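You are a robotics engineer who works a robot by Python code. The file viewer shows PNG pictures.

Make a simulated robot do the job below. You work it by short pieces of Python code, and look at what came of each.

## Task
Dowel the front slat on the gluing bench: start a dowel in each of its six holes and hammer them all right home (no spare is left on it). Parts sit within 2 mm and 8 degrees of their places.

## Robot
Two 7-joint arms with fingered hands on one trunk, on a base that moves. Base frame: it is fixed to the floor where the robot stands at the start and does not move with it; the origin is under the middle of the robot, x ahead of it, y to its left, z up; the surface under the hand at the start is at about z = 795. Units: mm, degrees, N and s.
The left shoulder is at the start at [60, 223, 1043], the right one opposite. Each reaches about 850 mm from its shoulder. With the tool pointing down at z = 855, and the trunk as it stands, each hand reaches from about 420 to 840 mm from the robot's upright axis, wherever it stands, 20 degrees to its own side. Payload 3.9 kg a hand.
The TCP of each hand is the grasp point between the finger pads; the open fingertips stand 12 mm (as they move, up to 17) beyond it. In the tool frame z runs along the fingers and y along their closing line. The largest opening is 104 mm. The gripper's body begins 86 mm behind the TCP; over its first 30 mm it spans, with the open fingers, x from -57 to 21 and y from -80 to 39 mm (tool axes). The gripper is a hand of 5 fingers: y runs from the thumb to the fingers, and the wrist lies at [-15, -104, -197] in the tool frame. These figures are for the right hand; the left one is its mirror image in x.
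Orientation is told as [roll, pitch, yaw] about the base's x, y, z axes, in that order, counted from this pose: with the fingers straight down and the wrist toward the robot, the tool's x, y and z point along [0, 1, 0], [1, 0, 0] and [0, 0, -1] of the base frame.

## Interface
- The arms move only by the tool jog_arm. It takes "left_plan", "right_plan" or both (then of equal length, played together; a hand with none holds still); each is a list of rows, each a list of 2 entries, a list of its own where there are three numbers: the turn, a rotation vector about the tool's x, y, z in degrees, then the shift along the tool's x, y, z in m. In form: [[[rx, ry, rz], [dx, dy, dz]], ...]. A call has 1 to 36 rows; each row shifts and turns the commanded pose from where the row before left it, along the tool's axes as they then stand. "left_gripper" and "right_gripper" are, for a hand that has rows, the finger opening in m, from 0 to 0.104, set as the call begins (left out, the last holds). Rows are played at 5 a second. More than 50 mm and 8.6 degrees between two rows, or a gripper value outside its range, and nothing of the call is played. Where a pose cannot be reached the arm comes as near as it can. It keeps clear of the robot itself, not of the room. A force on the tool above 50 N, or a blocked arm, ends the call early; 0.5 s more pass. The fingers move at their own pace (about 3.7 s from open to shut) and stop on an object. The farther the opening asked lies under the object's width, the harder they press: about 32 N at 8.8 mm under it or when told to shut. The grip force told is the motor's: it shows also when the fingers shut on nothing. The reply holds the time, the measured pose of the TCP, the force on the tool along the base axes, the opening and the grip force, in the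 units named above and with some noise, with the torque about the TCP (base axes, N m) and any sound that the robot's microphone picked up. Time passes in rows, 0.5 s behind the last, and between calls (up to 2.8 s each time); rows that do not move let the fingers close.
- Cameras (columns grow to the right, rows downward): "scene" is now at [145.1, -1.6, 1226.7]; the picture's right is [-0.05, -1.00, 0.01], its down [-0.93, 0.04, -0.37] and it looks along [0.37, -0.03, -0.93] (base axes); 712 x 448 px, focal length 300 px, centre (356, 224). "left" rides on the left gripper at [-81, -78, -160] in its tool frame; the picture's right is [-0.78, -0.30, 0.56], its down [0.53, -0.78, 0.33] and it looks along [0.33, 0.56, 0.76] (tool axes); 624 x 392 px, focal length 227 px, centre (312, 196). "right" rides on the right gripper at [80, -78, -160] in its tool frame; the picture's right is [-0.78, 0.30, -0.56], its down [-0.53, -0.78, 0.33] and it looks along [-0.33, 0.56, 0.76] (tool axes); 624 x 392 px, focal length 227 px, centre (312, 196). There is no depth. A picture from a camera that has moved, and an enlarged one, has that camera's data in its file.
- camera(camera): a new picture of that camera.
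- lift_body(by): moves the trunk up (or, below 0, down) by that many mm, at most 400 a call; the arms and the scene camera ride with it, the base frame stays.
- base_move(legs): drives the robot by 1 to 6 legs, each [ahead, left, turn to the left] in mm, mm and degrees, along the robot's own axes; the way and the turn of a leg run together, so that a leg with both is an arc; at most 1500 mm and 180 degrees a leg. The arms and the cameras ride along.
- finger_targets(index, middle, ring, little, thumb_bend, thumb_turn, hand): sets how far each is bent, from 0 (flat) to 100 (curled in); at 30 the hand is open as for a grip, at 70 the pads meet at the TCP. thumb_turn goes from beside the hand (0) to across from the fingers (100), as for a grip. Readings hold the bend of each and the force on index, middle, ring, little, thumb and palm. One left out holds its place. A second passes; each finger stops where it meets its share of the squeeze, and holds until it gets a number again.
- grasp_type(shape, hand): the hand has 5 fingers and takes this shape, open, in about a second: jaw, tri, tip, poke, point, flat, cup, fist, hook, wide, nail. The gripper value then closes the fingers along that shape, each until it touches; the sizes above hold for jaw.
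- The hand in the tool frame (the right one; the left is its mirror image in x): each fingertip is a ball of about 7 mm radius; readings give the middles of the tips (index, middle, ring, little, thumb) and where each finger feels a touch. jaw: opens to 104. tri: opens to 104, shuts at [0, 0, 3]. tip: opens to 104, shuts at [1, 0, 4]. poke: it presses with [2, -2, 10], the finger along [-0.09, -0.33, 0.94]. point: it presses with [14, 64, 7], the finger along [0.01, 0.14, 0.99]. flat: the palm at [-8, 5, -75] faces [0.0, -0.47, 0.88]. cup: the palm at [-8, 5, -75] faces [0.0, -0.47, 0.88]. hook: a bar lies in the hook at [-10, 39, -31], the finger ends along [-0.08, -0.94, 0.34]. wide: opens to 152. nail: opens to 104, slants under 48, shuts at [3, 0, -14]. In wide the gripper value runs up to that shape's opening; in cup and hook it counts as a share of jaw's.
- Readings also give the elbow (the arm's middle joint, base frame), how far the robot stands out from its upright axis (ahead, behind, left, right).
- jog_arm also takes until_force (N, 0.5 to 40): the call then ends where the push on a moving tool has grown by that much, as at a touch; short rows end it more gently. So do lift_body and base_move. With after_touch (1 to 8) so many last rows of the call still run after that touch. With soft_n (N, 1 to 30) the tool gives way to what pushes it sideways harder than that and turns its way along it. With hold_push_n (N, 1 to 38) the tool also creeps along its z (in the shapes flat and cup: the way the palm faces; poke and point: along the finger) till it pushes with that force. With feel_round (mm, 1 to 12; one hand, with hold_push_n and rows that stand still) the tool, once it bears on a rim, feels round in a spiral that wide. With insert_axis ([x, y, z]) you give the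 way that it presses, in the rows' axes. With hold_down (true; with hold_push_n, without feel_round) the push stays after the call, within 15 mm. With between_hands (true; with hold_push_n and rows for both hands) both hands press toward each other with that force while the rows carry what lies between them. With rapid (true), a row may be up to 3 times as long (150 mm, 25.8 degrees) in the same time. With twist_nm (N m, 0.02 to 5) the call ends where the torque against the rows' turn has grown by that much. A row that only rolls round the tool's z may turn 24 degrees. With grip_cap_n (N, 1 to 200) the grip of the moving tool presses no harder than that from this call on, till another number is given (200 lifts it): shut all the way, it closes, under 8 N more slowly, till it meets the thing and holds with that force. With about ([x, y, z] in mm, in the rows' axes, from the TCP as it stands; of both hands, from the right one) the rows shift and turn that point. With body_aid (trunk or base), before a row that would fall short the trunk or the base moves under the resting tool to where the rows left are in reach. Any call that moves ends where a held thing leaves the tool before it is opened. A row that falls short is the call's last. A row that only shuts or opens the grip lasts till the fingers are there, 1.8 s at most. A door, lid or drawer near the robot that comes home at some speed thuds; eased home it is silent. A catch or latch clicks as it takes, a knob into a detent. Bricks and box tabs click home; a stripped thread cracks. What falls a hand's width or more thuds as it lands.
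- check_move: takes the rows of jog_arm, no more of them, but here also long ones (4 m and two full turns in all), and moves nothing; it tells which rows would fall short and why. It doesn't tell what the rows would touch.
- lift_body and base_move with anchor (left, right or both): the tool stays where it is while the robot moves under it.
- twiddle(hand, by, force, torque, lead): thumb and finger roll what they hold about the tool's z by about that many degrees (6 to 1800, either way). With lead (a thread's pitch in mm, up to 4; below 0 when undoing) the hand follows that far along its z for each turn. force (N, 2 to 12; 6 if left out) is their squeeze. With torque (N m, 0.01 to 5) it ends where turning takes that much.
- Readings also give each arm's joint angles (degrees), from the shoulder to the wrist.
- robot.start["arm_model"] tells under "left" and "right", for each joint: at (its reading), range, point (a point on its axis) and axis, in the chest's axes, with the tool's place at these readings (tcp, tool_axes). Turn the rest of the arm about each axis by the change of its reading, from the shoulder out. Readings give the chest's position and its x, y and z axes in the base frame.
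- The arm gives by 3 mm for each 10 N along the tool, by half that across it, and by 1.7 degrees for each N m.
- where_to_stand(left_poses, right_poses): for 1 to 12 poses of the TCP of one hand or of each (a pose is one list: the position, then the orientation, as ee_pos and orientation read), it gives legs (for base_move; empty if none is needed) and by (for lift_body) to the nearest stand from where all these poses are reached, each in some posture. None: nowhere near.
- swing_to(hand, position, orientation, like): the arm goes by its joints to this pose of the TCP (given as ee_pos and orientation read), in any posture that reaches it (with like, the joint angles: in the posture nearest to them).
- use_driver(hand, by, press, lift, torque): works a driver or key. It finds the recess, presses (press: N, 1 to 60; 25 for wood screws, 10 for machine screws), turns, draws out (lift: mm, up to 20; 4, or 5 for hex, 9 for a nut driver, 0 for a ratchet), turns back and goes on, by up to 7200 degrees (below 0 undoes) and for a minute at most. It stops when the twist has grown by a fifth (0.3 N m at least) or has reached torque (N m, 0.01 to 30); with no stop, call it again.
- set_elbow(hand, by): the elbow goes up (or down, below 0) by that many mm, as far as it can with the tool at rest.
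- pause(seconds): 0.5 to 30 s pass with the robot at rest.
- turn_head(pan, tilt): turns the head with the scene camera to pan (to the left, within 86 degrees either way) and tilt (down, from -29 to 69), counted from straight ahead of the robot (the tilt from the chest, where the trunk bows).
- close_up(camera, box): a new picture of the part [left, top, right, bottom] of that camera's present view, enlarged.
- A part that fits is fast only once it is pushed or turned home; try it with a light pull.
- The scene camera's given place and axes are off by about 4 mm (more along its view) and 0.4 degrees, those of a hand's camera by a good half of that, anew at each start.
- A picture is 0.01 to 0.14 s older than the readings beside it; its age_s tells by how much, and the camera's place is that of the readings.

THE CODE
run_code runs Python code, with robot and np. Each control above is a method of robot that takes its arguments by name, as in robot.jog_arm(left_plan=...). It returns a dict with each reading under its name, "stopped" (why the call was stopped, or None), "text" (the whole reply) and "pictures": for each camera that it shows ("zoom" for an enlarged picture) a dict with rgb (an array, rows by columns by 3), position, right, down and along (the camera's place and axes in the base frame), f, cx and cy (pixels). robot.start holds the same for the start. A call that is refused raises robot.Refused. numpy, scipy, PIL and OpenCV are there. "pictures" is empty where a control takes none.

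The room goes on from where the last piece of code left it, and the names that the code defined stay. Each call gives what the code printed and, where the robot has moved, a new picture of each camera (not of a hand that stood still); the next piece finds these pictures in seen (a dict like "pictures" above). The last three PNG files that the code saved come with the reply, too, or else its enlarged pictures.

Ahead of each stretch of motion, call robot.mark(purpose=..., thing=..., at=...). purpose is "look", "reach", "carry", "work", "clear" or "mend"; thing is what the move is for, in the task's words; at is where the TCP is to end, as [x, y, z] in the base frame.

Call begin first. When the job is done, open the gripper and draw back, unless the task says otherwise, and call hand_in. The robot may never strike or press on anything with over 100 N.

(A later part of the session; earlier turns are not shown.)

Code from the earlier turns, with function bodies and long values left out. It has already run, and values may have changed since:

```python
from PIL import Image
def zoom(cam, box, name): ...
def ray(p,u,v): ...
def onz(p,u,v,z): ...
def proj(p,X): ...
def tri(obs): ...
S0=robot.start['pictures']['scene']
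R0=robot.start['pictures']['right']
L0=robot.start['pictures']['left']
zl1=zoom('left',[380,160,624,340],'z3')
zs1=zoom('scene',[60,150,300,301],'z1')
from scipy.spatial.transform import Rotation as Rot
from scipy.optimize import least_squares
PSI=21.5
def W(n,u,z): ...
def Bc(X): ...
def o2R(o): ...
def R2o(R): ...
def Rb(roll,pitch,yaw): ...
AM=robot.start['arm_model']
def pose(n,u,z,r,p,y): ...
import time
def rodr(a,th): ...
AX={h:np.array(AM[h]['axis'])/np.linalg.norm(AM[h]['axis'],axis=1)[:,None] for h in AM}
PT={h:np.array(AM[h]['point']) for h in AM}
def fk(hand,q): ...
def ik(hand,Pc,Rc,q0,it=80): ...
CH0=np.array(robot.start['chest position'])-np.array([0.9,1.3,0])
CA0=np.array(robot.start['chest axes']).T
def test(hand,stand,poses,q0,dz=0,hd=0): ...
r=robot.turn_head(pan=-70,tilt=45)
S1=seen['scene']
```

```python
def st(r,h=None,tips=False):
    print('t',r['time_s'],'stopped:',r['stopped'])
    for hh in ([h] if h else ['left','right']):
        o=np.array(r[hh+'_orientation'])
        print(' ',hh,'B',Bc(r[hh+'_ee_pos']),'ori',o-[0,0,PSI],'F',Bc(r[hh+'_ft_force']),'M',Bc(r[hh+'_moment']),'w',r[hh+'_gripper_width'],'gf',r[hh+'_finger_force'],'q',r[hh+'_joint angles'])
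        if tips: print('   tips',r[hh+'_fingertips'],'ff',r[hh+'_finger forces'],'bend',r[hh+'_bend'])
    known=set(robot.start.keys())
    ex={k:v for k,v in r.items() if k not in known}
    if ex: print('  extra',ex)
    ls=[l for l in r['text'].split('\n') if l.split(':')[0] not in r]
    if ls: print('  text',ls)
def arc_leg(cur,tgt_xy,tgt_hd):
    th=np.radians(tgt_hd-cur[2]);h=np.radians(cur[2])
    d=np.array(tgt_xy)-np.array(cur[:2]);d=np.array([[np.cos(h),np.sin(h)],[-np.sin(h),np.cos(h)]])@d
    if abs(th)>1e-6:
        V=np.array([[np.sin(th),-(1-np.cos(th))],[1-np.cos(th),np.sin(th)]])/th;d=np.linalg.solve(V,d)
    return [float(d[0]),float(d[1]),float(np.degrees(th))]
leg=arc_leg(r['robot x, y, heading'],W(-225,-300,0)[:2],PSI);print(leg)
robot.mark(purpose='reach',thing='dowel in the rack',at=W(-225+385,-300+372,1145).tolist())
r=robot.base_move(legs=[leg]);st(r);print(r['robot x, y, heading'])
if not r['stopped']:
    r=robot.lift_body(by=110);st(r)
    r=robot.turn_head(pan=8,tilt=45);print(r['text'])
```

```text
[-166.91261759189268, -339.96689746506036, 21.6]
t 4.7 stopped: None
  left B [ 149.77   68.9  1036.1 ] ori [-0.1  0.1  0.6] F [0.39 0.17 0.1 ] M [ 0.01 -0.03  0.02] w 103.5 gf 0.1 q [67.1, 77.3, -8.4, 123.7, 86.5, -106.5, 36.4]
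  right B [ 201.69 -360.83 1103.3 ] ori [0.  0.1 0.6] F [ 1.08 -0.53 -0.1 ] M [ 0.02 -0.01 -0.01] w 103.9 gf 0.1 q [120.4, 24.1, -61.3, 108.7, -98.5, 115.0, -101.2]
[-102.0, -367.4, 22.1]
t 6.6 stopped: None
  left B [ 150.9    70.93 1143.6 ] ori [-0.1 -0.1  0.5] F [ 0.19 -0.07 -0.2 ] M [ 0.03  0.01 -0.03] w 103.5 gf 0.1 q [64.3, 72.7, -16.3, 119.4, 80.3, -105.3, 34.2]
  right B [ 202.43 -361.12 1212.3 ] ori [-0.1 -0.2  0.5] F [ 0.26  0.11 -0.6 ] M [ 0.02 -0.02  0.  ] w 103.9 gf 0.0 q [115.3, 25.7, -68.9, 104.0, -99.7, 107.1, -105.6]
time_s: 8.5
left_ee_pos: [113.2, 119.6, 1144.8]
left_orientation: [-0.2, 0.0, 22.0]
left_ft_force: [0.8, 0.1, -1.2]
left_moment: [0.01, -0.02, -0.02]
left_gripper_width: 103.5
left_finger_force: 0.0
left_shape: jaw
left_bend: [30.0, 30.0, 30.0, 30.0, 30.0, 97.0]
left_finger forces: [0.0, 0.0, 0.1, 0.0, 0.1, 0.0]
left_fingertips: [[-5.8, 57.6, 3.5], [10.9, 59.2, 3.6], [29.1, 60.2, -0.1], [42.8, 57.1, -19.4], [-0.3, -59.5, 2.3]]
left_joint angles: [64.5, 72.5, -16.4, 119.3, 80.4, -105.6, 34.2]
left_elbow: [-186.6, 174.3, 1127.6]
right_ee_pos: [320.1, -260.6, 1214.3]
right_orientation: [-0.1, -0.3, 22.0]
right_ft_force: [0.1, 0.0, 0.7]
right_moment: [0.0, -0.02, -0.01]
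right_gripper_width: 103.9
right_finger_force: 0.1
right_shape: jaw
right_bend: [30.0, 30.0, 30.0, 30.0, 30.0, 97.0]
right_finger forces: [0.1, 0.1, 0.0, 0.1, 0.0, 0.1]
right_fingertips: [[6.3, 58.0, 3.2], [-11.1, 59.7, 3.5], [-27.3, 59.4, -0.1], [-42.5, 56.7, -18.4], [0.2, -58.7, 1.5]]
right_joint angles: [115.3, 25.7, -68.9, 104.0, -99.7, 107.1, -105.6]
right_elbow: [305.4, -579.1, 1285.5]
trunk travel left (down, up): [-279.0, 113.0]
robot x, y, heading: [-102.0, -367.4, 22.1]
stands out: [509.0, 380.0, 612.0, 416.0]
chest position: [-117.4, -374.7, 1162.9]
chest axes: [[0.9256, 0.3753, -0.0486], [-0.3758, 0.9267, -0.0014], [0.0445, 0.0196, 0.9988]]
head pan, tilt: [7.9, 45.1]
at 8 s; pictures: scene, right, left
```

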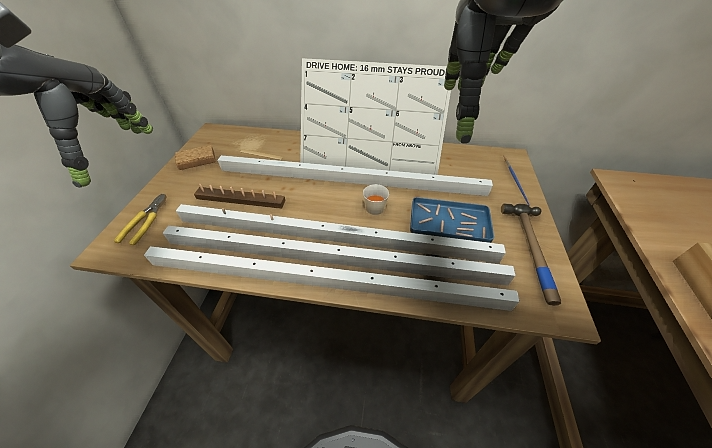

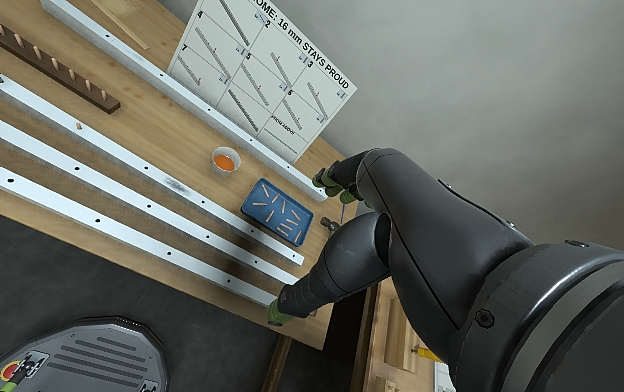

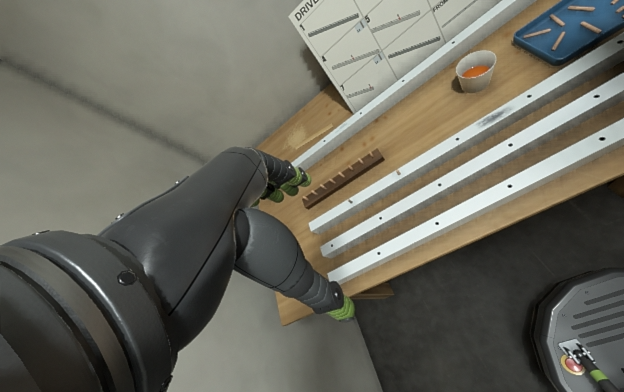

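```python
import cv2
from scipy import ndimage as ndi
SZ={'scene':(712,448),'left':(624,392),'right':(624,392)}
CUR={k:seen[k] for k in seen}
def cam(c):
    r=robot.camera(camera=c);CUR[c]=r['pictures'][c];return CUR[c]
def zat(c,X,k=6,name=None):
    p=CUR[c];u,v=proj(p,X) if len(X)==3 else X;w,h=SZ[c];bw,bh=w/k,h/k
    l=min(max(u-bw/2,0),w-bw);t=min(max(v-bh/2,0),h-bh)
    r=robot.close_up(camera=c,box=[int(round(l)),int(round(t)),int(round(l+bw)),int(round(t+bh))])
    z=r['pictures']['zoom'];z['cam']=c
    if name: Image.fromarray(np.asarray(z['rgb']).astype('uint8')).save(name+'.png')
    return z
def find_hole(z,X,rad_mm=14):
    u,v=proj(z,X);dist=(np.asarray(X)-z['position'])@z['along'];s=z['f']/dist
    g=np.asarray(z['rgb']).astype(float).mean(2);g=ndi.gaussian_filter(g,0.6)
    R=int(rad_mm*s*1.4)+3;h,w=g.shape
    x0,x1,y0,y1=max(0,int(u)-R),min(w,int(u)+R),max(0,int(v)-R),min(h,int(v)+R)
    if x1-x0<5 or y1-y0<5: return None
    sub=g[y0:y1,x0:x1];hi=np.percentile(sub,80);thr=hi*0.58
    lab,n=ndi.label(sub<thr);best=None
    for i in range(1,n+1):
        m=ndi.binary_fill_holes(lab==i);ys,xs=np.nonzero(m)
        if xs.min()==0 or ys.min()==0 or xs.max()==sub.shape[1]-1 or ys.max()==sub.shape[0]-1: continue
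        a=m.sum()/s/s
        if a<12 or a>130: continue
        c=np.array([xs.mean()+x0+0.5,ys.mean()+y0+0.5]);d=np.hypot(c[0]-u,c[1]-v)
        if best is None or d<best[0]: best=(d,c,a)
    return None if best is None else best[1]
HB={}
for i,u in enumerate([107,-21,-149,-277,-405,-533]): HB['f%d'%(i+1)]=W(201,u,835)
for i,u in enumerate([196,68,-60,-188,-316,-444]): HB['s%d'%(i+1)]=W(263,u,835)
for i,(n,u) in enumerate([(328,-140),(326,-268),(323,-397),(320,-525)]): HB['t%d'%(i+3)]=W(n,u,835)
OBS=[]
def meta(z): return {k:(np.array(v,float) if k in('position','right','down','along') else v) for k,v in z.items() if k!='rgb'}
def add_obs(c,view,z,key,uv): OBS.append(dict(c=c,view=view,p=meta(z),key=key,uv=np.array(uv,float)))
def survey(c,view,keys=None,zoomed=True,p=None,verbose=True):
    out={}
    for key in (keys or HB):
        X=HB[key];pp=p or CUR[c]
        if (X-pp['position'])@pp['along']<30: continue
        u,v=proj(pp,X);w,h=SZ[c]
        if not(4<u<w-4 and 4<v<h-4): continue
        z=zat(c,X) if zoomed else pp
        uv=find_hole(z,X)
        if uv is None: continue
        add_obs(c,view,z,key,uv);out[key]=Bc(onz(z,*uv,X[2]))[:2]
    if verbose: print(c,view,{k:tuple(np.round(v,1).tolist()) for k,v in out.items()})
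t0=time.time()
survey('scene','S0',zoomed=False,p=S0);survey('scene','S1',zoomed=False,p=S1);survey('right','R0',zoomed=False,p=R0)
for c in ['scene','left','right']: survey(c,c[0].upper()+'2')
print(time.time()-t0)
zs2=zat('scene',W(421,115,830),6,'z1');zl2=zat('left',W(421,115,830),6,'z2');zr2=zat('right',W(421,80,830),4,'z3')
print(robot.camera(camera='left').keys())
```

```text
scene S0 {'f1': (198.8, 105.1), 'f2': (199.3, -18.4), 'f3': (199.9, -144.3), 'f4': (200.6, -272.4), 'f5': (200.6, -402.4), 'f6': (201.1, -530.3), 's1': (262.7, 196.6), 's2': (262.5, 67.7), 's3': (262.6, -63.0), 's4': (262.2, -190.7), 's5': (261.9, -316.7), 's6': (261.2, -439.7), 't3': (327.8, -140.0), 't4': (325.1, -268.0), 't5': (322.3, -397.6), 't6': (319.6, -525.0)}
scene S1 {'f3': (201.6, -149.1), 'f4': (202.2, -277.4), 'f5': (202.7, -408.1), 'f6': (203.8, -536.2), 's4': (264.5, -195.5), 's5': (264.4, -322.0), 's6': (264.6, -445.8), 't4': (327.8, -272.9), 't5': (325.1, -403.6), 't6': (323.1, -532.2)}
right R0 {'f5': (202.9, -405.4), 'f6': (204.5, -534.1), 's3': (263.8, -61.1), 's4': (264.1, -191.1), 's5': (264.6, -318.0), 's6': (265.4, -443.2), 't3': (330.2, -139.0), 't4': (328.5, -269.0), 't6': (323.8, -529.9)}
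scene S2 {'f1': (198.3, 106.2), 'f2': (198.6, -17.9), 'f3': (199.0, -144.8), 'f4': (199.4, -273.4), 'f5': (199.8, -403.8), 'f6': (200.2, -532.0), 's1': (262.6, 197.9), 's2': (262.2, 68.6), 's3': (261.9, -62.3), 's4': (261.6, -191.2), 's5': (261.3, -317.7), 's6': (261.1, -441.0), 't3': (327.2, -139.8), 't4': (324.4, -268.4), 't5': (321.6, -398.7), 't6': (318.7, -526.9)}
left L2 {'f1': (200.4, 102.3), 'f2': (201.5, -22.4), 'f3': (202.7, -149.8), 'f4': (203.9, -279.2), 's1': (264.5, 194.6), 's2': (265.0, 64.9), 's3': (265.5, -66.7), 's4': (266.0, -196.1), 's5': (266.4, -323.3), 't3': (331.7, -144.2), 't4': (329.7, -273.4), 't5': (327.6, -404.5)}
right R2 {'f2': (200.7, -15.6), 'f3': (201.6, -143.6), 'f4': (202.5, -273.5), 'f5': (203.3, -405.3), 's3': (264.8, -60.2), 's4': (265.0, -190.3), 's5': (265.3, -318.2), 's6': (265.5, -442.9), 't3': (331.4, -138.2), 't4': (329.0, -268.2), 't5': (326.7, -400.1), 't6': (324.4, -529.8)}
12.279744386672974
dict_keys(['stopped', 'text', 'taken', 'pictures'])
at 8 s; pictures: z1.png, z2.png, z3.png
```

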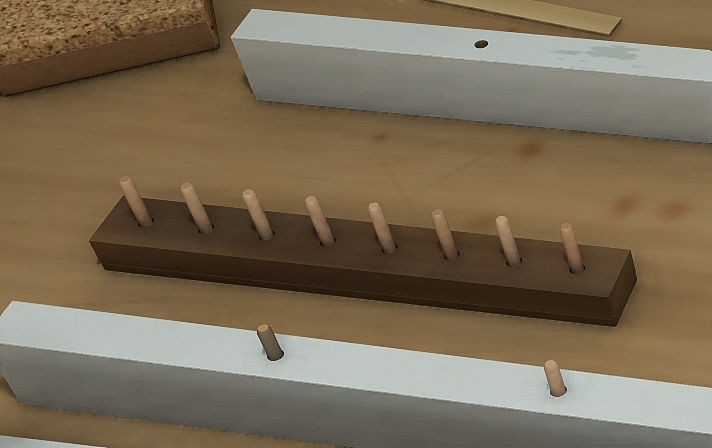

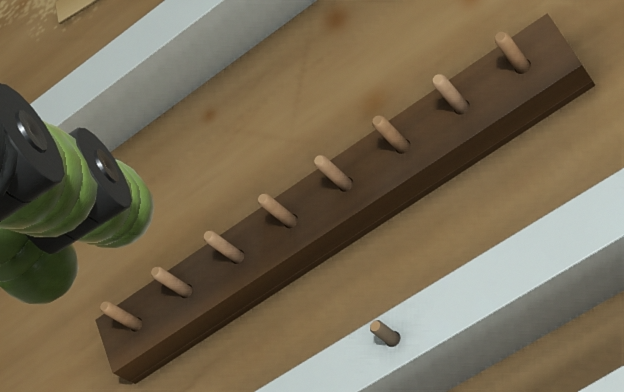

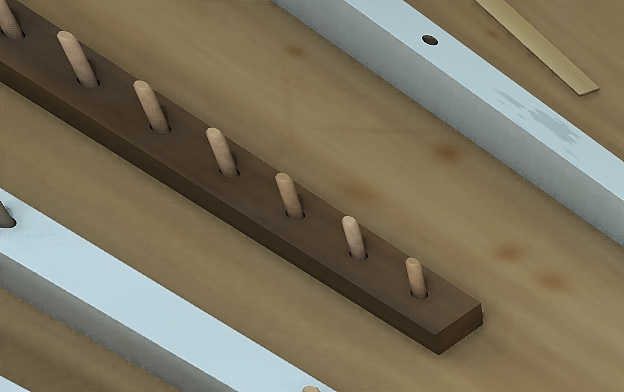

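```python
for i in range(8): HB['d%d'%(i+1)]=W(421,219-30*i,840)
for i,uv in enumerate([(66,226),(133,202),(199,179),(264,156),(327,133),(389,112),(450,90),(509,69)]): add_obs('scene','S0',zs1,'d%d'%(i+1),uv)
for i,uv in enumerate([(186,326),(219,290),(253,253),(288,215),(323,175),(360,134),(398,93),(437,50)]): add_obs('left','L0',zl1,'d%d'%(i+1),uv)
for i,uv in enumerate([(125,180),(186.5,186.5),(248.5,193),(311.5,199.5),(374.5,206),(438,212.5),(502,219.5),(566.5,226.5)]): add_obs('scene','S2',zs2,'d%d'%(i+1),uv)
for i,uv in enumerate([(106,307),(157,272),(210,236),(264,199),(320,160),(378.5,120),(439,79),(501,36)]): add_obs('left','L2',zl2,'d%d'%(i+1),uv)
for i,uv in enumerate([(64.5,35),(141,84),(213.5,131.5),(282.5,177),(349,220),(412.5,262)]): add_obs('right','R2',zr2,'d%d'%(i+3),uv)
CAL={c:np.zeros(6) for c in SZ}
def corr(p,c,x=None):
    x=CAL[c] if x is None else x
    M=np.array([p['right'],p['down'],p['along']]).T
    M2=M@Rot.from_rotvec(np.radians(x[3:])).as_matrix()
    q=dict(p);q['position']=np.array(p['position'])+M@x[:3];q['right'],q['down'],q['along']=M2.T
    return q
ZPRI={}
def bundle(show=True):
    keys=sorted({o['key'] for o in OBS});views=sorted({o['view'] for o in OBS});cs=list(SZ)
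    ki=np.array([keys.index(o['key']) for o in OBS]);vi=np.array([views.index(o['view']) for o in OBS]);ci=np.array([cs.index(o['c']) for o in OBS])
    Ms=np.array([np.array([o['p']['right'],o['p']['down'],o['p']['along']]) for o in OBS]);Ps=np.array([o['p']['position'] for o in OBS])
    xy=np.array([[(o['uv'][0]-o['p']['cx'])/o['p']['f'],(o['uv'][1]-o['p']['cy'])/o['p']['f']] for o in OBS])
    sg=np.array([np.hypot((1.2 if o['key'][0] in'dh' else 0.5)/o['p']['f'],0.0007) for o in OBS])
    hz=[i for i,k in enumerate(keys) if k[0] in 'fst'];dz=[i for i,k in enumerate(keys) if k[0]=='d']
    def un(x): return x[:18].reshape(3,6),x[18:18+3*len(keys)].reshape(-1,3),x[18+3*len(keys):].reshape(-1,6)
    def res(x):
        C,X,V=un(x);T=C[ci]+V[vi]
        Y=np.einsum('nij,nj->ni',Ms,X[ki]-Ps)-T[:,:3]
        Y=Rot.from_rotvec(np.radians(T[:,3:])).inv().apply(Y)
        e=(Y[:,:2]/Y[:,2:]-xy)/sg[:,None]
        pr=np.r_[C[0]/[3,3,5,.3,.3,.3],C[1]/[2,2,3,.2,.2,.2],C[2]/[2,2,3,.2,.2,.2]]
        return np.r_[e.ravel(),pr,(V/[.3,.3,.3,.05,.05,.05]).ravel(),(X[hz,2]-X[hz,2].mean())/0.1,(X[dz,2]-X[dz,2].mean())/0.2,[(X[keys.index(k),2]-v)/0.3 for k,v in ZPRI.items()]]
    x0=np.r_[np.concatenate([CAL[c] for c in cs]),np.concatenate([HB[k] for k in keys]),np.zeros(6*len(views))]
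    s=least_squares(res,x0,loss='soft_l1',f_scale=2)
    C,X,V=un(s.x)
    for c,v in zip(cs,C): CAL[c]=v.copy()
    for k,v in zip(keys,X): HB[k]=v.copy()
    e=res(s.x)[:2*len(OBS)].reshape(-1,2)
    sd=np.sqrt(np.diag(np.linalg.pinv(s.jac.T@s.jac)))
    print('rms',np.sqrt((e**2).mean()),'outl',[(OBS[i]['view'],OBS[i]['key'],np.round(e[i],1).tolist()) for i in np.nonzero(np.abs(e).max(1)>4)[0]])
    if show:
        print(CAL)
        for i,k in enumerate(keys):
            if k[0] in 'fdh': print(k,Bc(HB[k]),sd[18+3*i:21+3*i])
bundle()
print('rack top',Bc(tri([(corr(zs2,'scene'),610,296),(corr(zl2,'left'),582,66),(corr(zr2,'right'),436,334)])[0]),'bottom',Bc(tri([(corr(zs2,'scene'),616,326),(corr(zl2,'left'),594,86),(corr(zr2,'right'),439,356)])[0]))
print('home dowel',Bc(tri([(corr(zs2,'scene'),264,328),(corr(zl2,'left'),376,326),(corr(zs1,'scene'),340,295),(corr(zl1,'left'),531,314)])[0]))
```

```text
rms 0.24374392989394655 outl []
{'scene': array([ 1.8 , -0.86, -3.15,  0.05,  0.01, -0.34]), 'left': array([-1.75,  3.14,  0.36, -0.03,  0.11, -0.02]), 'right': array([ 0.07,  0.91,  2.28, -0.14,  0.01, -0.29])}
d1 [421.27 222.08 841.49] [0.97 1.12 1.65]
d2 [421.36 192.43 841.49] [0.94 1.07 1.65]
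d3 [421.39 162.68 841.48] [0.9  1.01 1.65]
d4 [421.5  132.77 841.47] [0.88 0.98 1.65]
d5 [421.8  102.91 841.45] [0.85 0.94 1.64]
d6 [421.7   72.9  841.45] [0.84 0.91 1.64]
d7 [421.67  42.88 841.45] [0.82 0.89 1.64]
d8 [421.66  12.86 841.46] [0.8  0.87 1.64]
f1 [197.19 104.18 835.58] [0.78 0.82 1.45]
f2 [198.29 -20.1  835.58] [0.66 0.68 1.45]
f3 [ 199.54 -147.18  835.59] [0.59 0.59 1.45]
f4 [ 200.78 -276.37  835.59] [0.6  0.57 1.45]
f5 [ 202.02 -407.47  835.58] [0.68 0.63 1.45]
f6 [ 203.39 -536.61  835.58] [0.86 0.74 1.45]
rack top [407.91  -6.13 813.63] bottom [407.81  -5.7  794.8 ]
home dowel [331.17 108.85 852.88]
at 8 s; pictures: none, as the robot has not moved
```

```python
from scipy.interpolate import PchipInterpolator, CubicSpline
from scipy.spatial.transform import Slerp
LAST=r
def cur(h,rr=None):
    rr=rr or LAST;return np.array(rr[h+'_ee_pos'],float),o2R(rr[h+'_orientation'])
def to_rows(P0,R0_,Ps,Rs):
    rows=[]
    for P,R in zip(Ps,Rs):
        rows.append([np.degrees(Rot.from_matrix(R0_.T@R).as_rotvec()).tolist(),(R0_.T@(P-P0)/1000).tolist()]);P0,R0_=P,R
    return rows
def bez(C,s):
    C=[np.outer(np.ones_like(s),c) for c in C]
    while len(C)>1: C=[a*(1-s)[:,None]+b*s[:,None] for a,b in zip(C[:-1],C[1:])]
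    return C[0]
def rounded(pts,rad):
    pts=[np.array(p,float) for p in pts];out=[pts[0][None]];last=pts[0]
    rads=rad if hasattr(rad,'__len__') else [rad]*len(pts)
    for i in range(1,len(pts)-1):
        a,b,c=pts[i-1:i+2];la,lc=np.linalg.norm(a-b),np.linalg.norm(c-b)
        ra,rc=rads[i-1] if hasattr(rads[i-1],'__len__') else (rads[i-1],)*2
        A=b+(a-b)/la*min(ra,la*(1 if i==1 else .5));C=b+(c-b)/lc*min(rc,lc*(1 if i==len(pts)-2 else .5))
        out.append(bez([last,A],np.linspace(0,1,40)[1:]));out.append(bez([A,b,C],np.linspace(0,1,40)[1:]));last=C
    out.append(bez([last,pts[-1]],np.linspace(0,1,40)[1:]));return np.vstack(out)
def path(P0,R0_,pts,R1,v=42,w=7.5,rad=40,rspan=(0,1),nmin=2):
    D=rounded([P0]+list(pts),rad);L=np.r_[0,np.cumsum(np.linalg.norm(np.diff(D,axis=0),axis=1)+1e-9)]
    rv=Rot.from_matrix(R0_.T@R1).as_rotvec()
    for N in range(nmin,60):
        sp=np.minimum(1,np.minimum(np.arange(N)+.6,np.arange(N)[::-1]+.6)/2.6);s=np.cumsum(sp)/sp.sum()
        Ps=np.array([np.interp(s*L[-1],L,D[:,k]) for k in range(3)]).T
        sr=np.clip((s-rspan[0])/(rspan[1]-rspan[0]),0,1)
        if np.diff(np.r_[0,s]).max()*L[-1]<=v and np.degrees(np.linalg.norm(rv))*np.diff(np.r_[0,sr]).max()<=w: break
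    Rs=[R0_@Rot.from_rotvec(rv*a).as_matrix() for a in sr]
    return to_rows(P0,R0_,Ps,Rs)
ZROW=[[0,0,0],[0,0,0]]
def jog(h,rows,grip=None,tips=False,**kw):
    global LAST
    a={h+'_plan':rows}
    if grip is not None: a[h+'_gripper']=grip/1000
    LAST=robot.jog_arm(**a,**kw);st(LAST,h,tips)
    for k,v in LAST['pictures'].items(): CUR[k]=v
    return LAST
def chk(h,rows): print(len(rows),robot.check_move(**{h+'_plan':rows})['text'])
RG=Rb(0,0,-20)
Ppre=HB['d8']+[0,0,32]
robot.mark(purpose='reach',thing='dowel in the rack',at=(HB['d8']+[0,0,-6]).tolist())
LAST=robot.grasp_type(shape='tip',hand='left');st(LAST,'left',True)
rows=path(*cur('left'),[Ppre+[0,0,70],Ppre],RG,rad=70,rspan=(0,.85));chk('left',rows)
P,R=cur('left')
seq=[(Ppre,RG),(HB['f1']+[0,0,30],RG),(HB['f2']+[0,0,30],RG),(HB['f3']+[0,0,30],RG),(HB['f4']+[0,0,30],Rb(0,0,-30)),(HB['f5']+[0,0,30],Rb(0,0,-40)),(HB['f6']+[0,0,30],Rb(0,0,-50)),(HB['d3']+[0,0,-6],RG)]
chk('left',to_rows(P,R,[s[0] for s in seq],[s[1] for s in seq]))
```

```text
t 9.4 stopped: None
  left B [ 149.06   69.83 1144.8 ] ori [-0.2  0.   0.5] F [ 0.47 -0.18  0.  ] M [-0.    0.02  0.01] w 101.6 gf 0.0 q [64.5, 72.5, -16.4, 119.3, 80.4, -105.6, 34.2]
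   tips [[0.0, 55.8, 3.3], [9.8, -3.1, -42.9], [25.3, -6.2, -51.9], [36.0, -8.6, -55.3], [-0.3, -59.5, 2.3]] ff [0.0, 0.0, 0.0, 0.0, 0.0, 0.0] bend [31.0, 91.0, 92.0, 92.0, 30.0, 97.0]
12 every row is in reach
left fingertips at the last pose, as now bent (base frame): [[443.0, 167.0, 873.0], [384.0, 175.0, 919.0], [380.0, 191.0, 927.0], [377.0, 202.0, 931.0], [328.0, 164.0, 874.0]]
8 every row is in reach
left fingertips at the last pose, as now bent (base frame): [[388.0, 307.0, 835.0], [329.0, 314.0, 881.0], [324.0, 330.0, 889.0], [322.0, 341.0, 893.0], [273.0, 304.0, 836.0]]
at 9 s; pictures: scene
```

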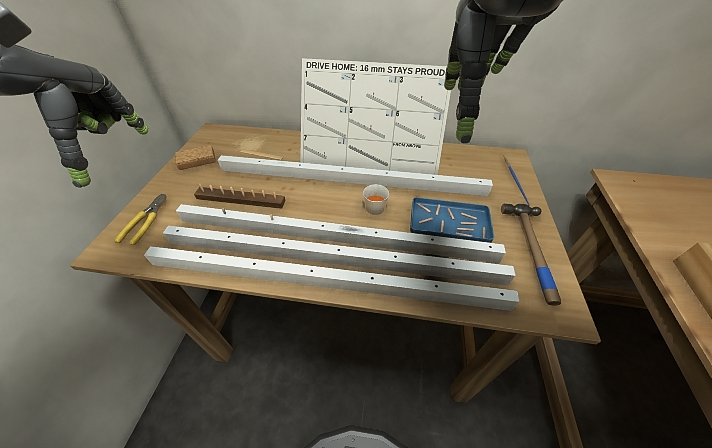

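```python
rows=path(*cur('left'),[Ppre+[0,0,70],Ppre],RG,v=36,rad=70,rspan=(0,.85))
jog('left',rows,grip=26,tips=True)
cam('left');cam('scene')
za=zat('left',HB['d8']+[0,0,10],3,'z1');zb_=zat('scene',HB['d8']+[0,0,10],6,'z2')
```

```text
t 13.3 stopped: None
  left B [421.08  12.76 876.  ] ori [  0.2   0.1 -19.8] F [ 0.   -0.54  0.4 ] M [-0.01  0.01 -0.04] w 25.4 gf 0.1 q [59.8, 34.8, -38.2, 61.9, 57.4, -65.2, -10.7]
   tips [[0.0, 20.7, 3.7], [8.7, -4.3, -46.8], [25.4, -7.2, -55.4], [36.1, -8.0, -62.5], [-0.5, -20.4, 2.8]] ff [0.1, 0.1, 0.1, 0.0, 0.0, 0.0] bend [59.0, 93.0, 95.0, 96.0, 61.0, 100.0]
  extra {"left joints allow a turn about the tool's z of": [40.0, -110.0]}
at 13 s; pictures: scene, left, z1.png, z2.png
```

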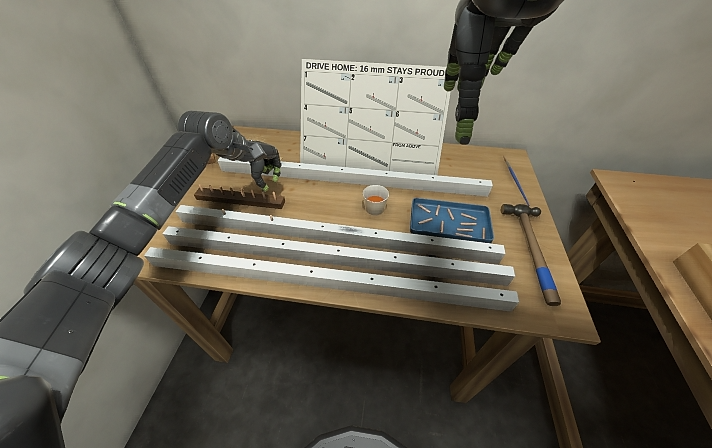

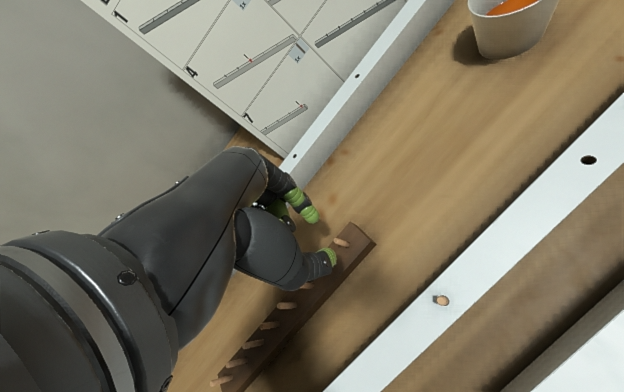

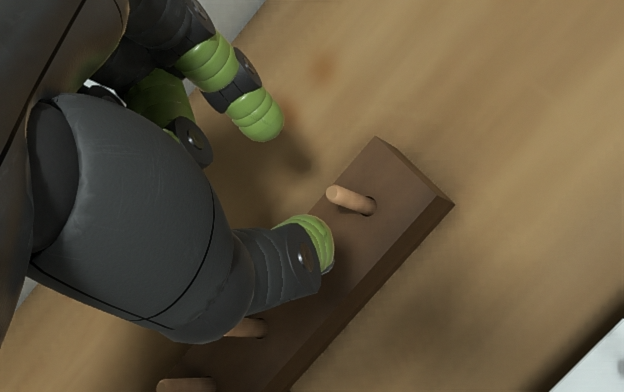

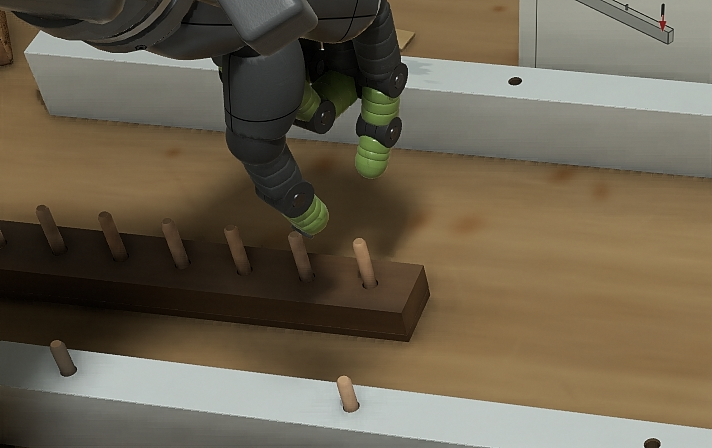

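```python
def circ(C,rad,ax=(0,0,1),n=40):
    ax=np.array(ax,float);ax/=np.linalg.norm(ax);a=np.cross(ax,[1,0,0] if abs(ax[0])<.9 else [0,1,0]);a/=np.linalg.norm(a);b=np.cross(ax,a)
    t=np.linspace(0,2*np.pi,n);return np.array(C)+rad*(np.outer(np.cos(t),a)+np.outer(np.sin(t),b))
def overlay(z,c,curves,name,sc=1.5,balls=()):
    im=cv2.resize(np.asarray(z['rgb']).astype('uint8'),None,fx=sc,fy=sc,interpolation=cv2.INTER_CUBIC);q=corr(z,c)
    cv=list(curves)+[circ(b,7,b-q['position']) for b in balls]
    for cu in cv:
        uv=proj(q,cu)*sc-0.5
        cv2.polylines(im,[np.round(uv*16).astype(np.int32)],False,(255,0,0),1,cv2.LINE_AA,4)
    if name: Image.fromarray(im).save(name+'.png')
    return im
def tipsW(h,idx=(0,4)):
    P,R=cur(h);return [P+R@np.array(LAST[h+'_fingertips'][i]) for i in idx]
za=zat('left',HB['d8']+[0,0,15],6);zb_=zat('scene',HB['d8']+[0,0,10],9)
cs=[circ(HB[k],4) for k in ['d8','d7','d6']]+[circ(HB[k]-[0,0,28],4) for k in ['d8','d7','d6']]
overlay(za,'left',cs,'z1',balls=tipsW('left'));overlay(zb_,'scene',cs,'z2',balls=tipsW('left'))
P,R=cur('left');print(R.T@(za['position']-P),R.T@za['along'],R.T@za['right'])
survey('left','L3',keys=['t3'])
```

```text
[ -80.84  -79.23 -158.45] [0.33 0.56 0.76] [-0.78 -0.3   0.56]
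left L3 {'t3': (328.5, -145.3)}
at 13 s; pictures: z1.png, z2.png
```

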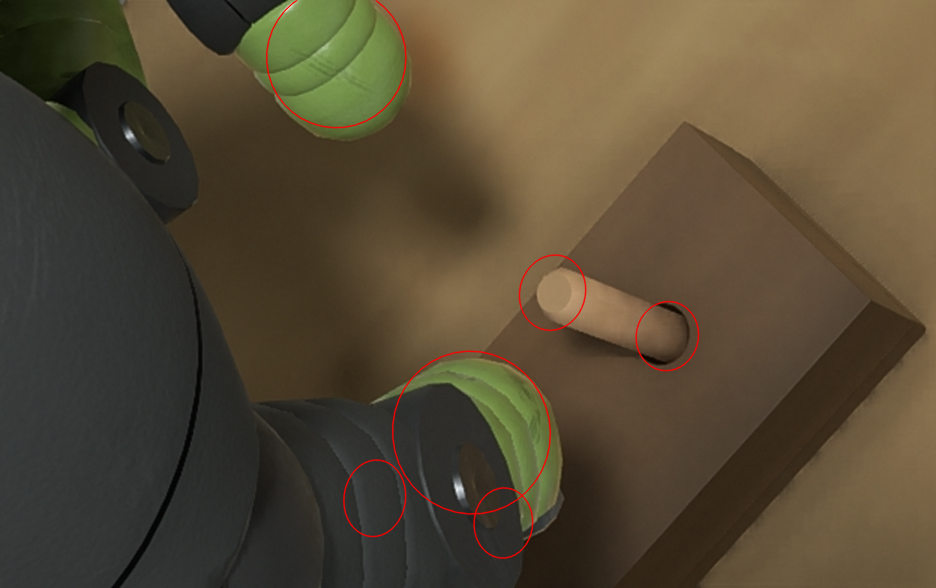

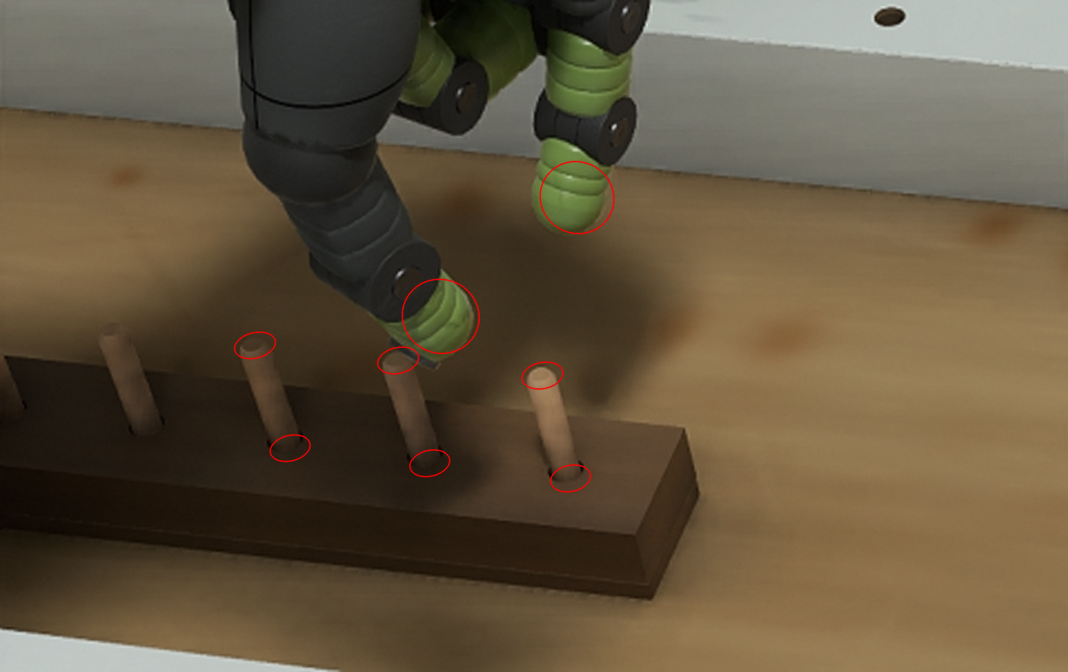

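```python
print(LAST['pictures'].keys())
CT={}
for h,p in (('left',L0),('right',R0)):
    P,R=cur(h,robot.start);M=np.array([p['right'],p['down'],p['along']]).T
    CT[h]=(R.T@(p['position']-P),R.T@M);print(h,CT[h][0],np.round(CT[h][1].T,4).tolist())
if 'left' in LAST['pictures']:
    p=LAST['pictures']['left'];P,R=cur('left');M=np.array([p['right'],p['down'],p['along']]).T;print(R.T@(p['position']-P),np.round((R.T@M).T,4).tolist())
def pose_from(p,h):
    M=np.array([p['right'],p['down'],p['along']]).T;R=Rot.from_matrix(M@CT[h][1].T).as_matrix()
    return np.array(p['position'])-R@CT[h][0],R
for i in range(4):
    P,R=pose_from(cam('left'),'left');print(Bc(P),R2o(R)-[0,0,PSI])
add_obs('left','L3',za,'d8',(554.5/1.5,294/1.5))
add_obs('scene','S3',zb_,'d8',(540.5/1.5,375/1.5))
bundle()
```

```text
dict_keys([])
left [ -80.86  -78.96 -159.94] [[-0.7747, -0.2955, 0.5591], [0.5359, -0.7761, 0.3322], [0.3358, 0.5571, 0.7596]]
right [  80.42  -79.   -159.64] [[-0.7761, 0.2976, -0.5559], [-0.5355, -0.7767, 0.3317], [-0.3331, 0.5551, 0.7621]]
[420.66  12.52 874.28] [  0.05   0.11 -19.79]
[420.66  12.52 874.28] [  0.05   0.11 -19.79]
[420.66  12.52 874.28] [  0.05   0.11 -19.79]
[420.66  12.52 874.28] [  0.05   0.11 -19.79]
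rms 0.24462577926787107 outl []
{'scene': array([ 1.77, -0.91, -2.96,  0.02,  0.03, -0.33]), 'left': array([-1.84,  2.89,  0.74, -0.05,  0.14, -0.  ]), 'right': array([-0.01,  0.93,  2.49, -0.17,  0.01, -0.28])}
d1 [421.33 221.9  841.23] [0.94 1.06 1.57]
d2 [421.4  192.25 841.22] [0.91 1.02 1.57]
d3 [421.41 162.51 841.22] [0.87 0.97 1.57]
d4 [421.51 132.61 841.2 ] [0.85 0.94 1.57]
d5 [421.81 102.75 841.19] [0.83 0.91 1.57]
d6 [421.7   72.74 841.19] [0.81 0.89 1.57]
d7 [421.66  42.72 841.19] [0.79 0.86 1.57]
d8 [421.72  12.73 841.21] [0.75 0.85 1.56]
f1 [197.17 104.01 835.58] [0.76 0.77 1.41]
f2 [198.23 -20.22 835.58] [0.64 0.66 1.41]
f3 [ 199.43 -147.25  835.59] [0.58 0.57 1.41]
f4 [ 200.62 -276.39  835.59] [0.57 0.55 1.41]
f5 [ 201.79 -407.42  835.59] [0.64 0.61 1.41]
f6 [ 203.12 -536.51  835.58] [0.81 0.72 1.41]
at 13 s; pictures: none, as the robot has not moved
```

```python
def now(h): return pose_from(cam(h),h)
def shown(h):
    P,R=now(h);print('  now',Bc(P),R2o(R)-[0,0,PSI]);return P,R
def tipsW(h,idx=(0,4)):
    P,R=now(h);return [P+R@np.array(LAST[h+'_fingertips'][i]) for i in idx]
Pg=HB['d8']+RG@np.array([0.5,0,0]);Pg[2]=836.5
print(Bc(Pg))
jog('left',path(*now('left'),[Pg],RG,v=12),grip=16,tips=True);shown('left');cam('scene')
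za=zat('left',HB['d8']+[0,0,-10],6);zb_=zat('scene',HB['d8']+[0,0,-5],9)
cs=[circ(HB[k],3) for k in ['d8','d7']]+[circ(HB[k]-[0,0,26],3) for k in ['d8','d7']]
overlay(za,'left',cs,'z1',balls=tipsW('left'));overlay(zb_,'scene',cs,'z2',balls=tipsW('left'));
```

```text
[421.89  13.2  836.5 ]
t 14.9 stopped: None
  left B [422.23  12.95 838.5 ] ori [  0.    0.2 -20.2] F [0.83 0.21 1.  ] M [ 0.04 -0.01 -0.02] w 17.1 gf 0.0 q [57.4, 33.1, -38.1, 57.8, 57.6, -60.9, -14.2]
   tips [[-0.8, 14.9, 4.3], [8.7, -4.3, -46.8], [25.4, -7.2, -55.4], [37.9, -8.1, -61.8], [-0.5, -15.7, 3.4]] ff [0.0, 0.0, 0.0, 0.1, 0.0, 0.1] bend [64.0, 93.0, 95.0, 96.0, 64.0, 100.0]
  extra {"left joints allow a turn about the tool's z of": [30.0, -110.0]}
  now [422.96  12.42 837.43] [  0.01   0.32 -20.25]
at 15 s; pictures: scene, left, z1.png, z2.png
```

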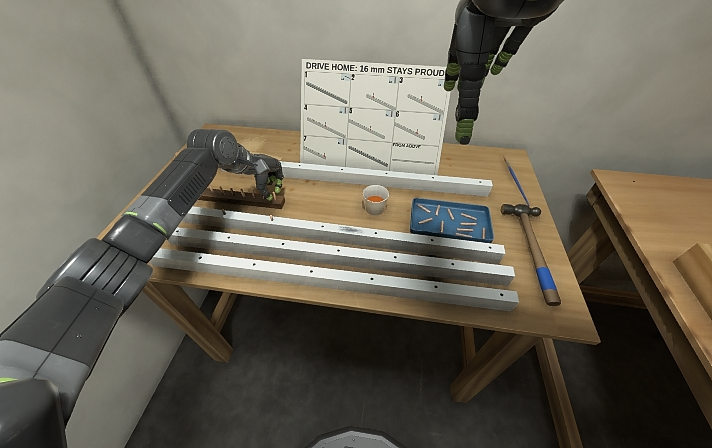

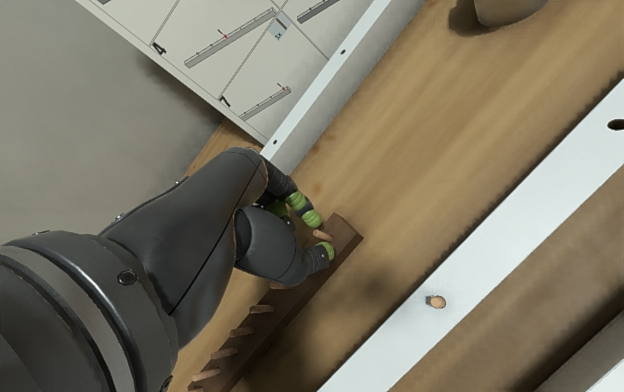

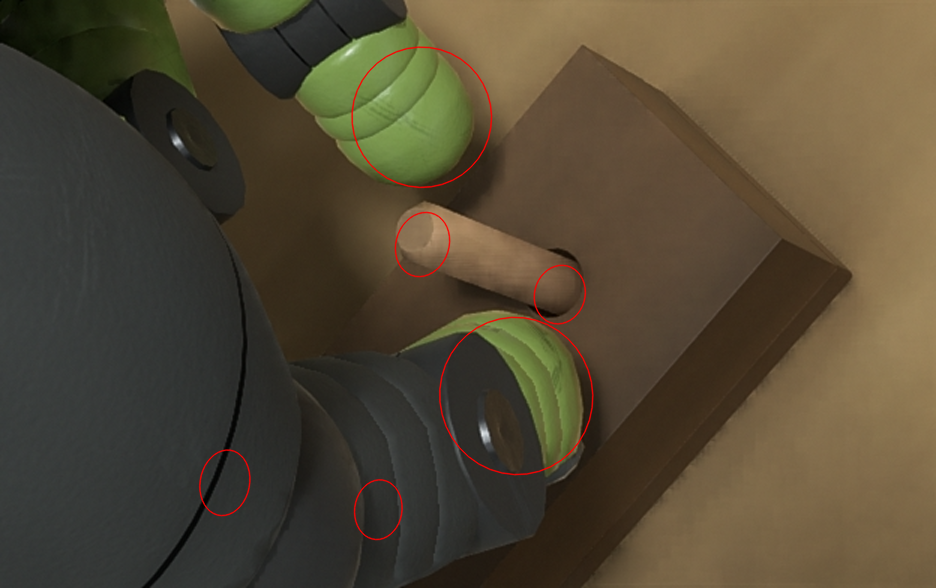

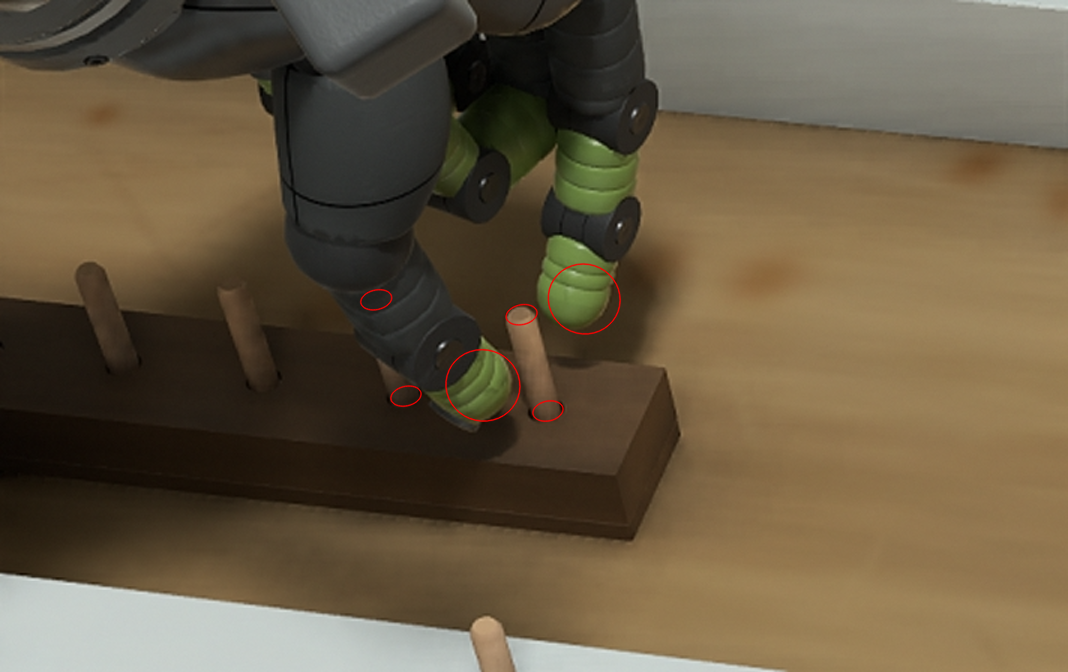

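```python
jog('left',[ZROW],grip=0,tips=True,grip_cap_n=16);shown('left');cam('scene')
za=zat('left',HB['d8']+[0,0,-10],6,'z1');zb_=zat('scene',HB['d8']+[0,0,-5],9,'z2')
```

```text
t 16.5 stopped: None
  left B [422.47  12.75 838.9 ] ori [  0.    0.1 -20.2] F [ 0.31  0.52 -0.1 ] M [-0.05  0.03  0.03] w 3.7 gf 15.7 q [57.5, 33.2, -38.1, 57.8, 57.7, -60.9, -14.1]
   tips [[-2.5, 7.1, 2.5], [9.0, -3.1, -53.4], [24.2, -6.9, -60.7], [35.0, -8.6, -67.0], [1.8, -5.5, 1.9]] ff [13.4, 0.0, 0.0, 0.0, 13.0, 0.0] bend [70.0, 97.0, 99.0, 100.0, 71.0, 100.0]
  extra {'left_mean force': [-0.06, -0.16, 0.0], 'left_touch': [[-2.3, 4.7, 3.1], None, None, None, [0.1, -1.1, 1.6]], 'right_mean force': [-0.06, -0.11, -0.02], "left joints allow a turn about the tool's z of": [30.0, -110.0]}
  now [423.25  12.32 837.79] [  0.01   0.28 -20.24]
at 16 s; pictures: scene, left, z1.png, z2.png
```

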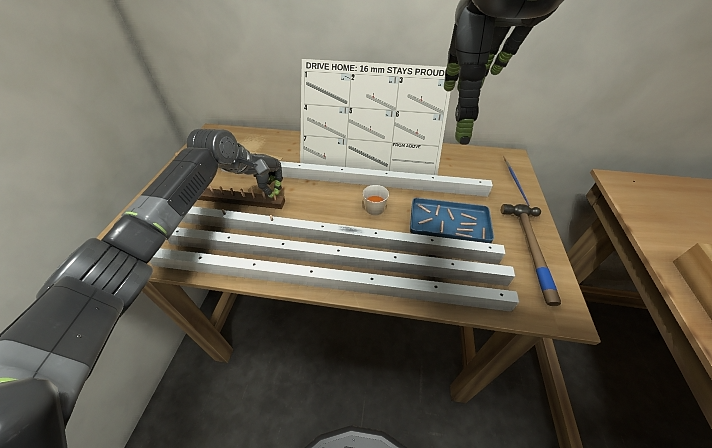

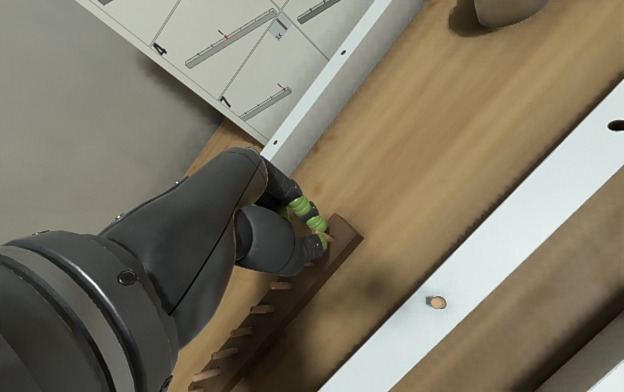

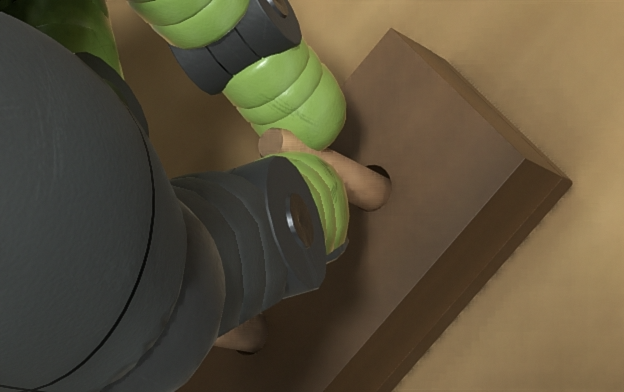

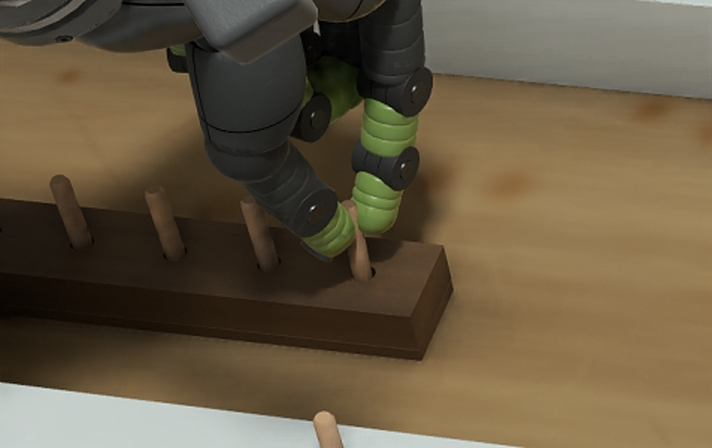

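```python
robot.mark(purpose='carry',thing='dowel to the first hole of the front slat',at=(HB['f1']+[0,0,33]).tolist())
jog('left',[[[0,0,0],[0,0,-d/1000]] for d in (4,7,8,12,14,10)],tips=True);P,R=shown('left');cam('scene')
za=zat('left',P+[0,0,-15],6,'z1');zb_=zat('scene',P+[0,0,-15],9,'z2');cam('right');zc=zat('right',P+[0,0,-15],7,'z3')
```

```text
t 18.4 stopped: None
  left B [423.19  14.3  894.3 ] ori [  0.    0.1 -20.2] F [-0.45 -0.04  0.9 ] M [ 0.01 -0.    0.  ] w 3.2 gf 16.3 q [61.5, 34.7, -37.3, 61.5, 57.8, -67.4, -11.6]
   tips [[-2.7, 7.5, 4.1], [8.3, -2.0, -58.4], [25.6, -4.2, -66.4], [37.0, -4.4, -69.4], [-0.6, -7.0, 3.5]] ff [14.3, 0.1, 0.1, 0.0, 14.3, 0.0] bend [70.0, 100.0, 100.0, 100.0, 70.0, 100.0]
  extra {'left_touch': [[-2.0, 4.3, 2.8], None, None, None, [-2.0, -2.5, 3.3]], "left joints allow a turn about the tool's z of": [40.0, -110.0]}
  now [423.06  14.51 893.18] [ -0.09   0.26 -20.21]
at 18 s; pictures: scene, left, z1.png, z2.png, z3.png
```

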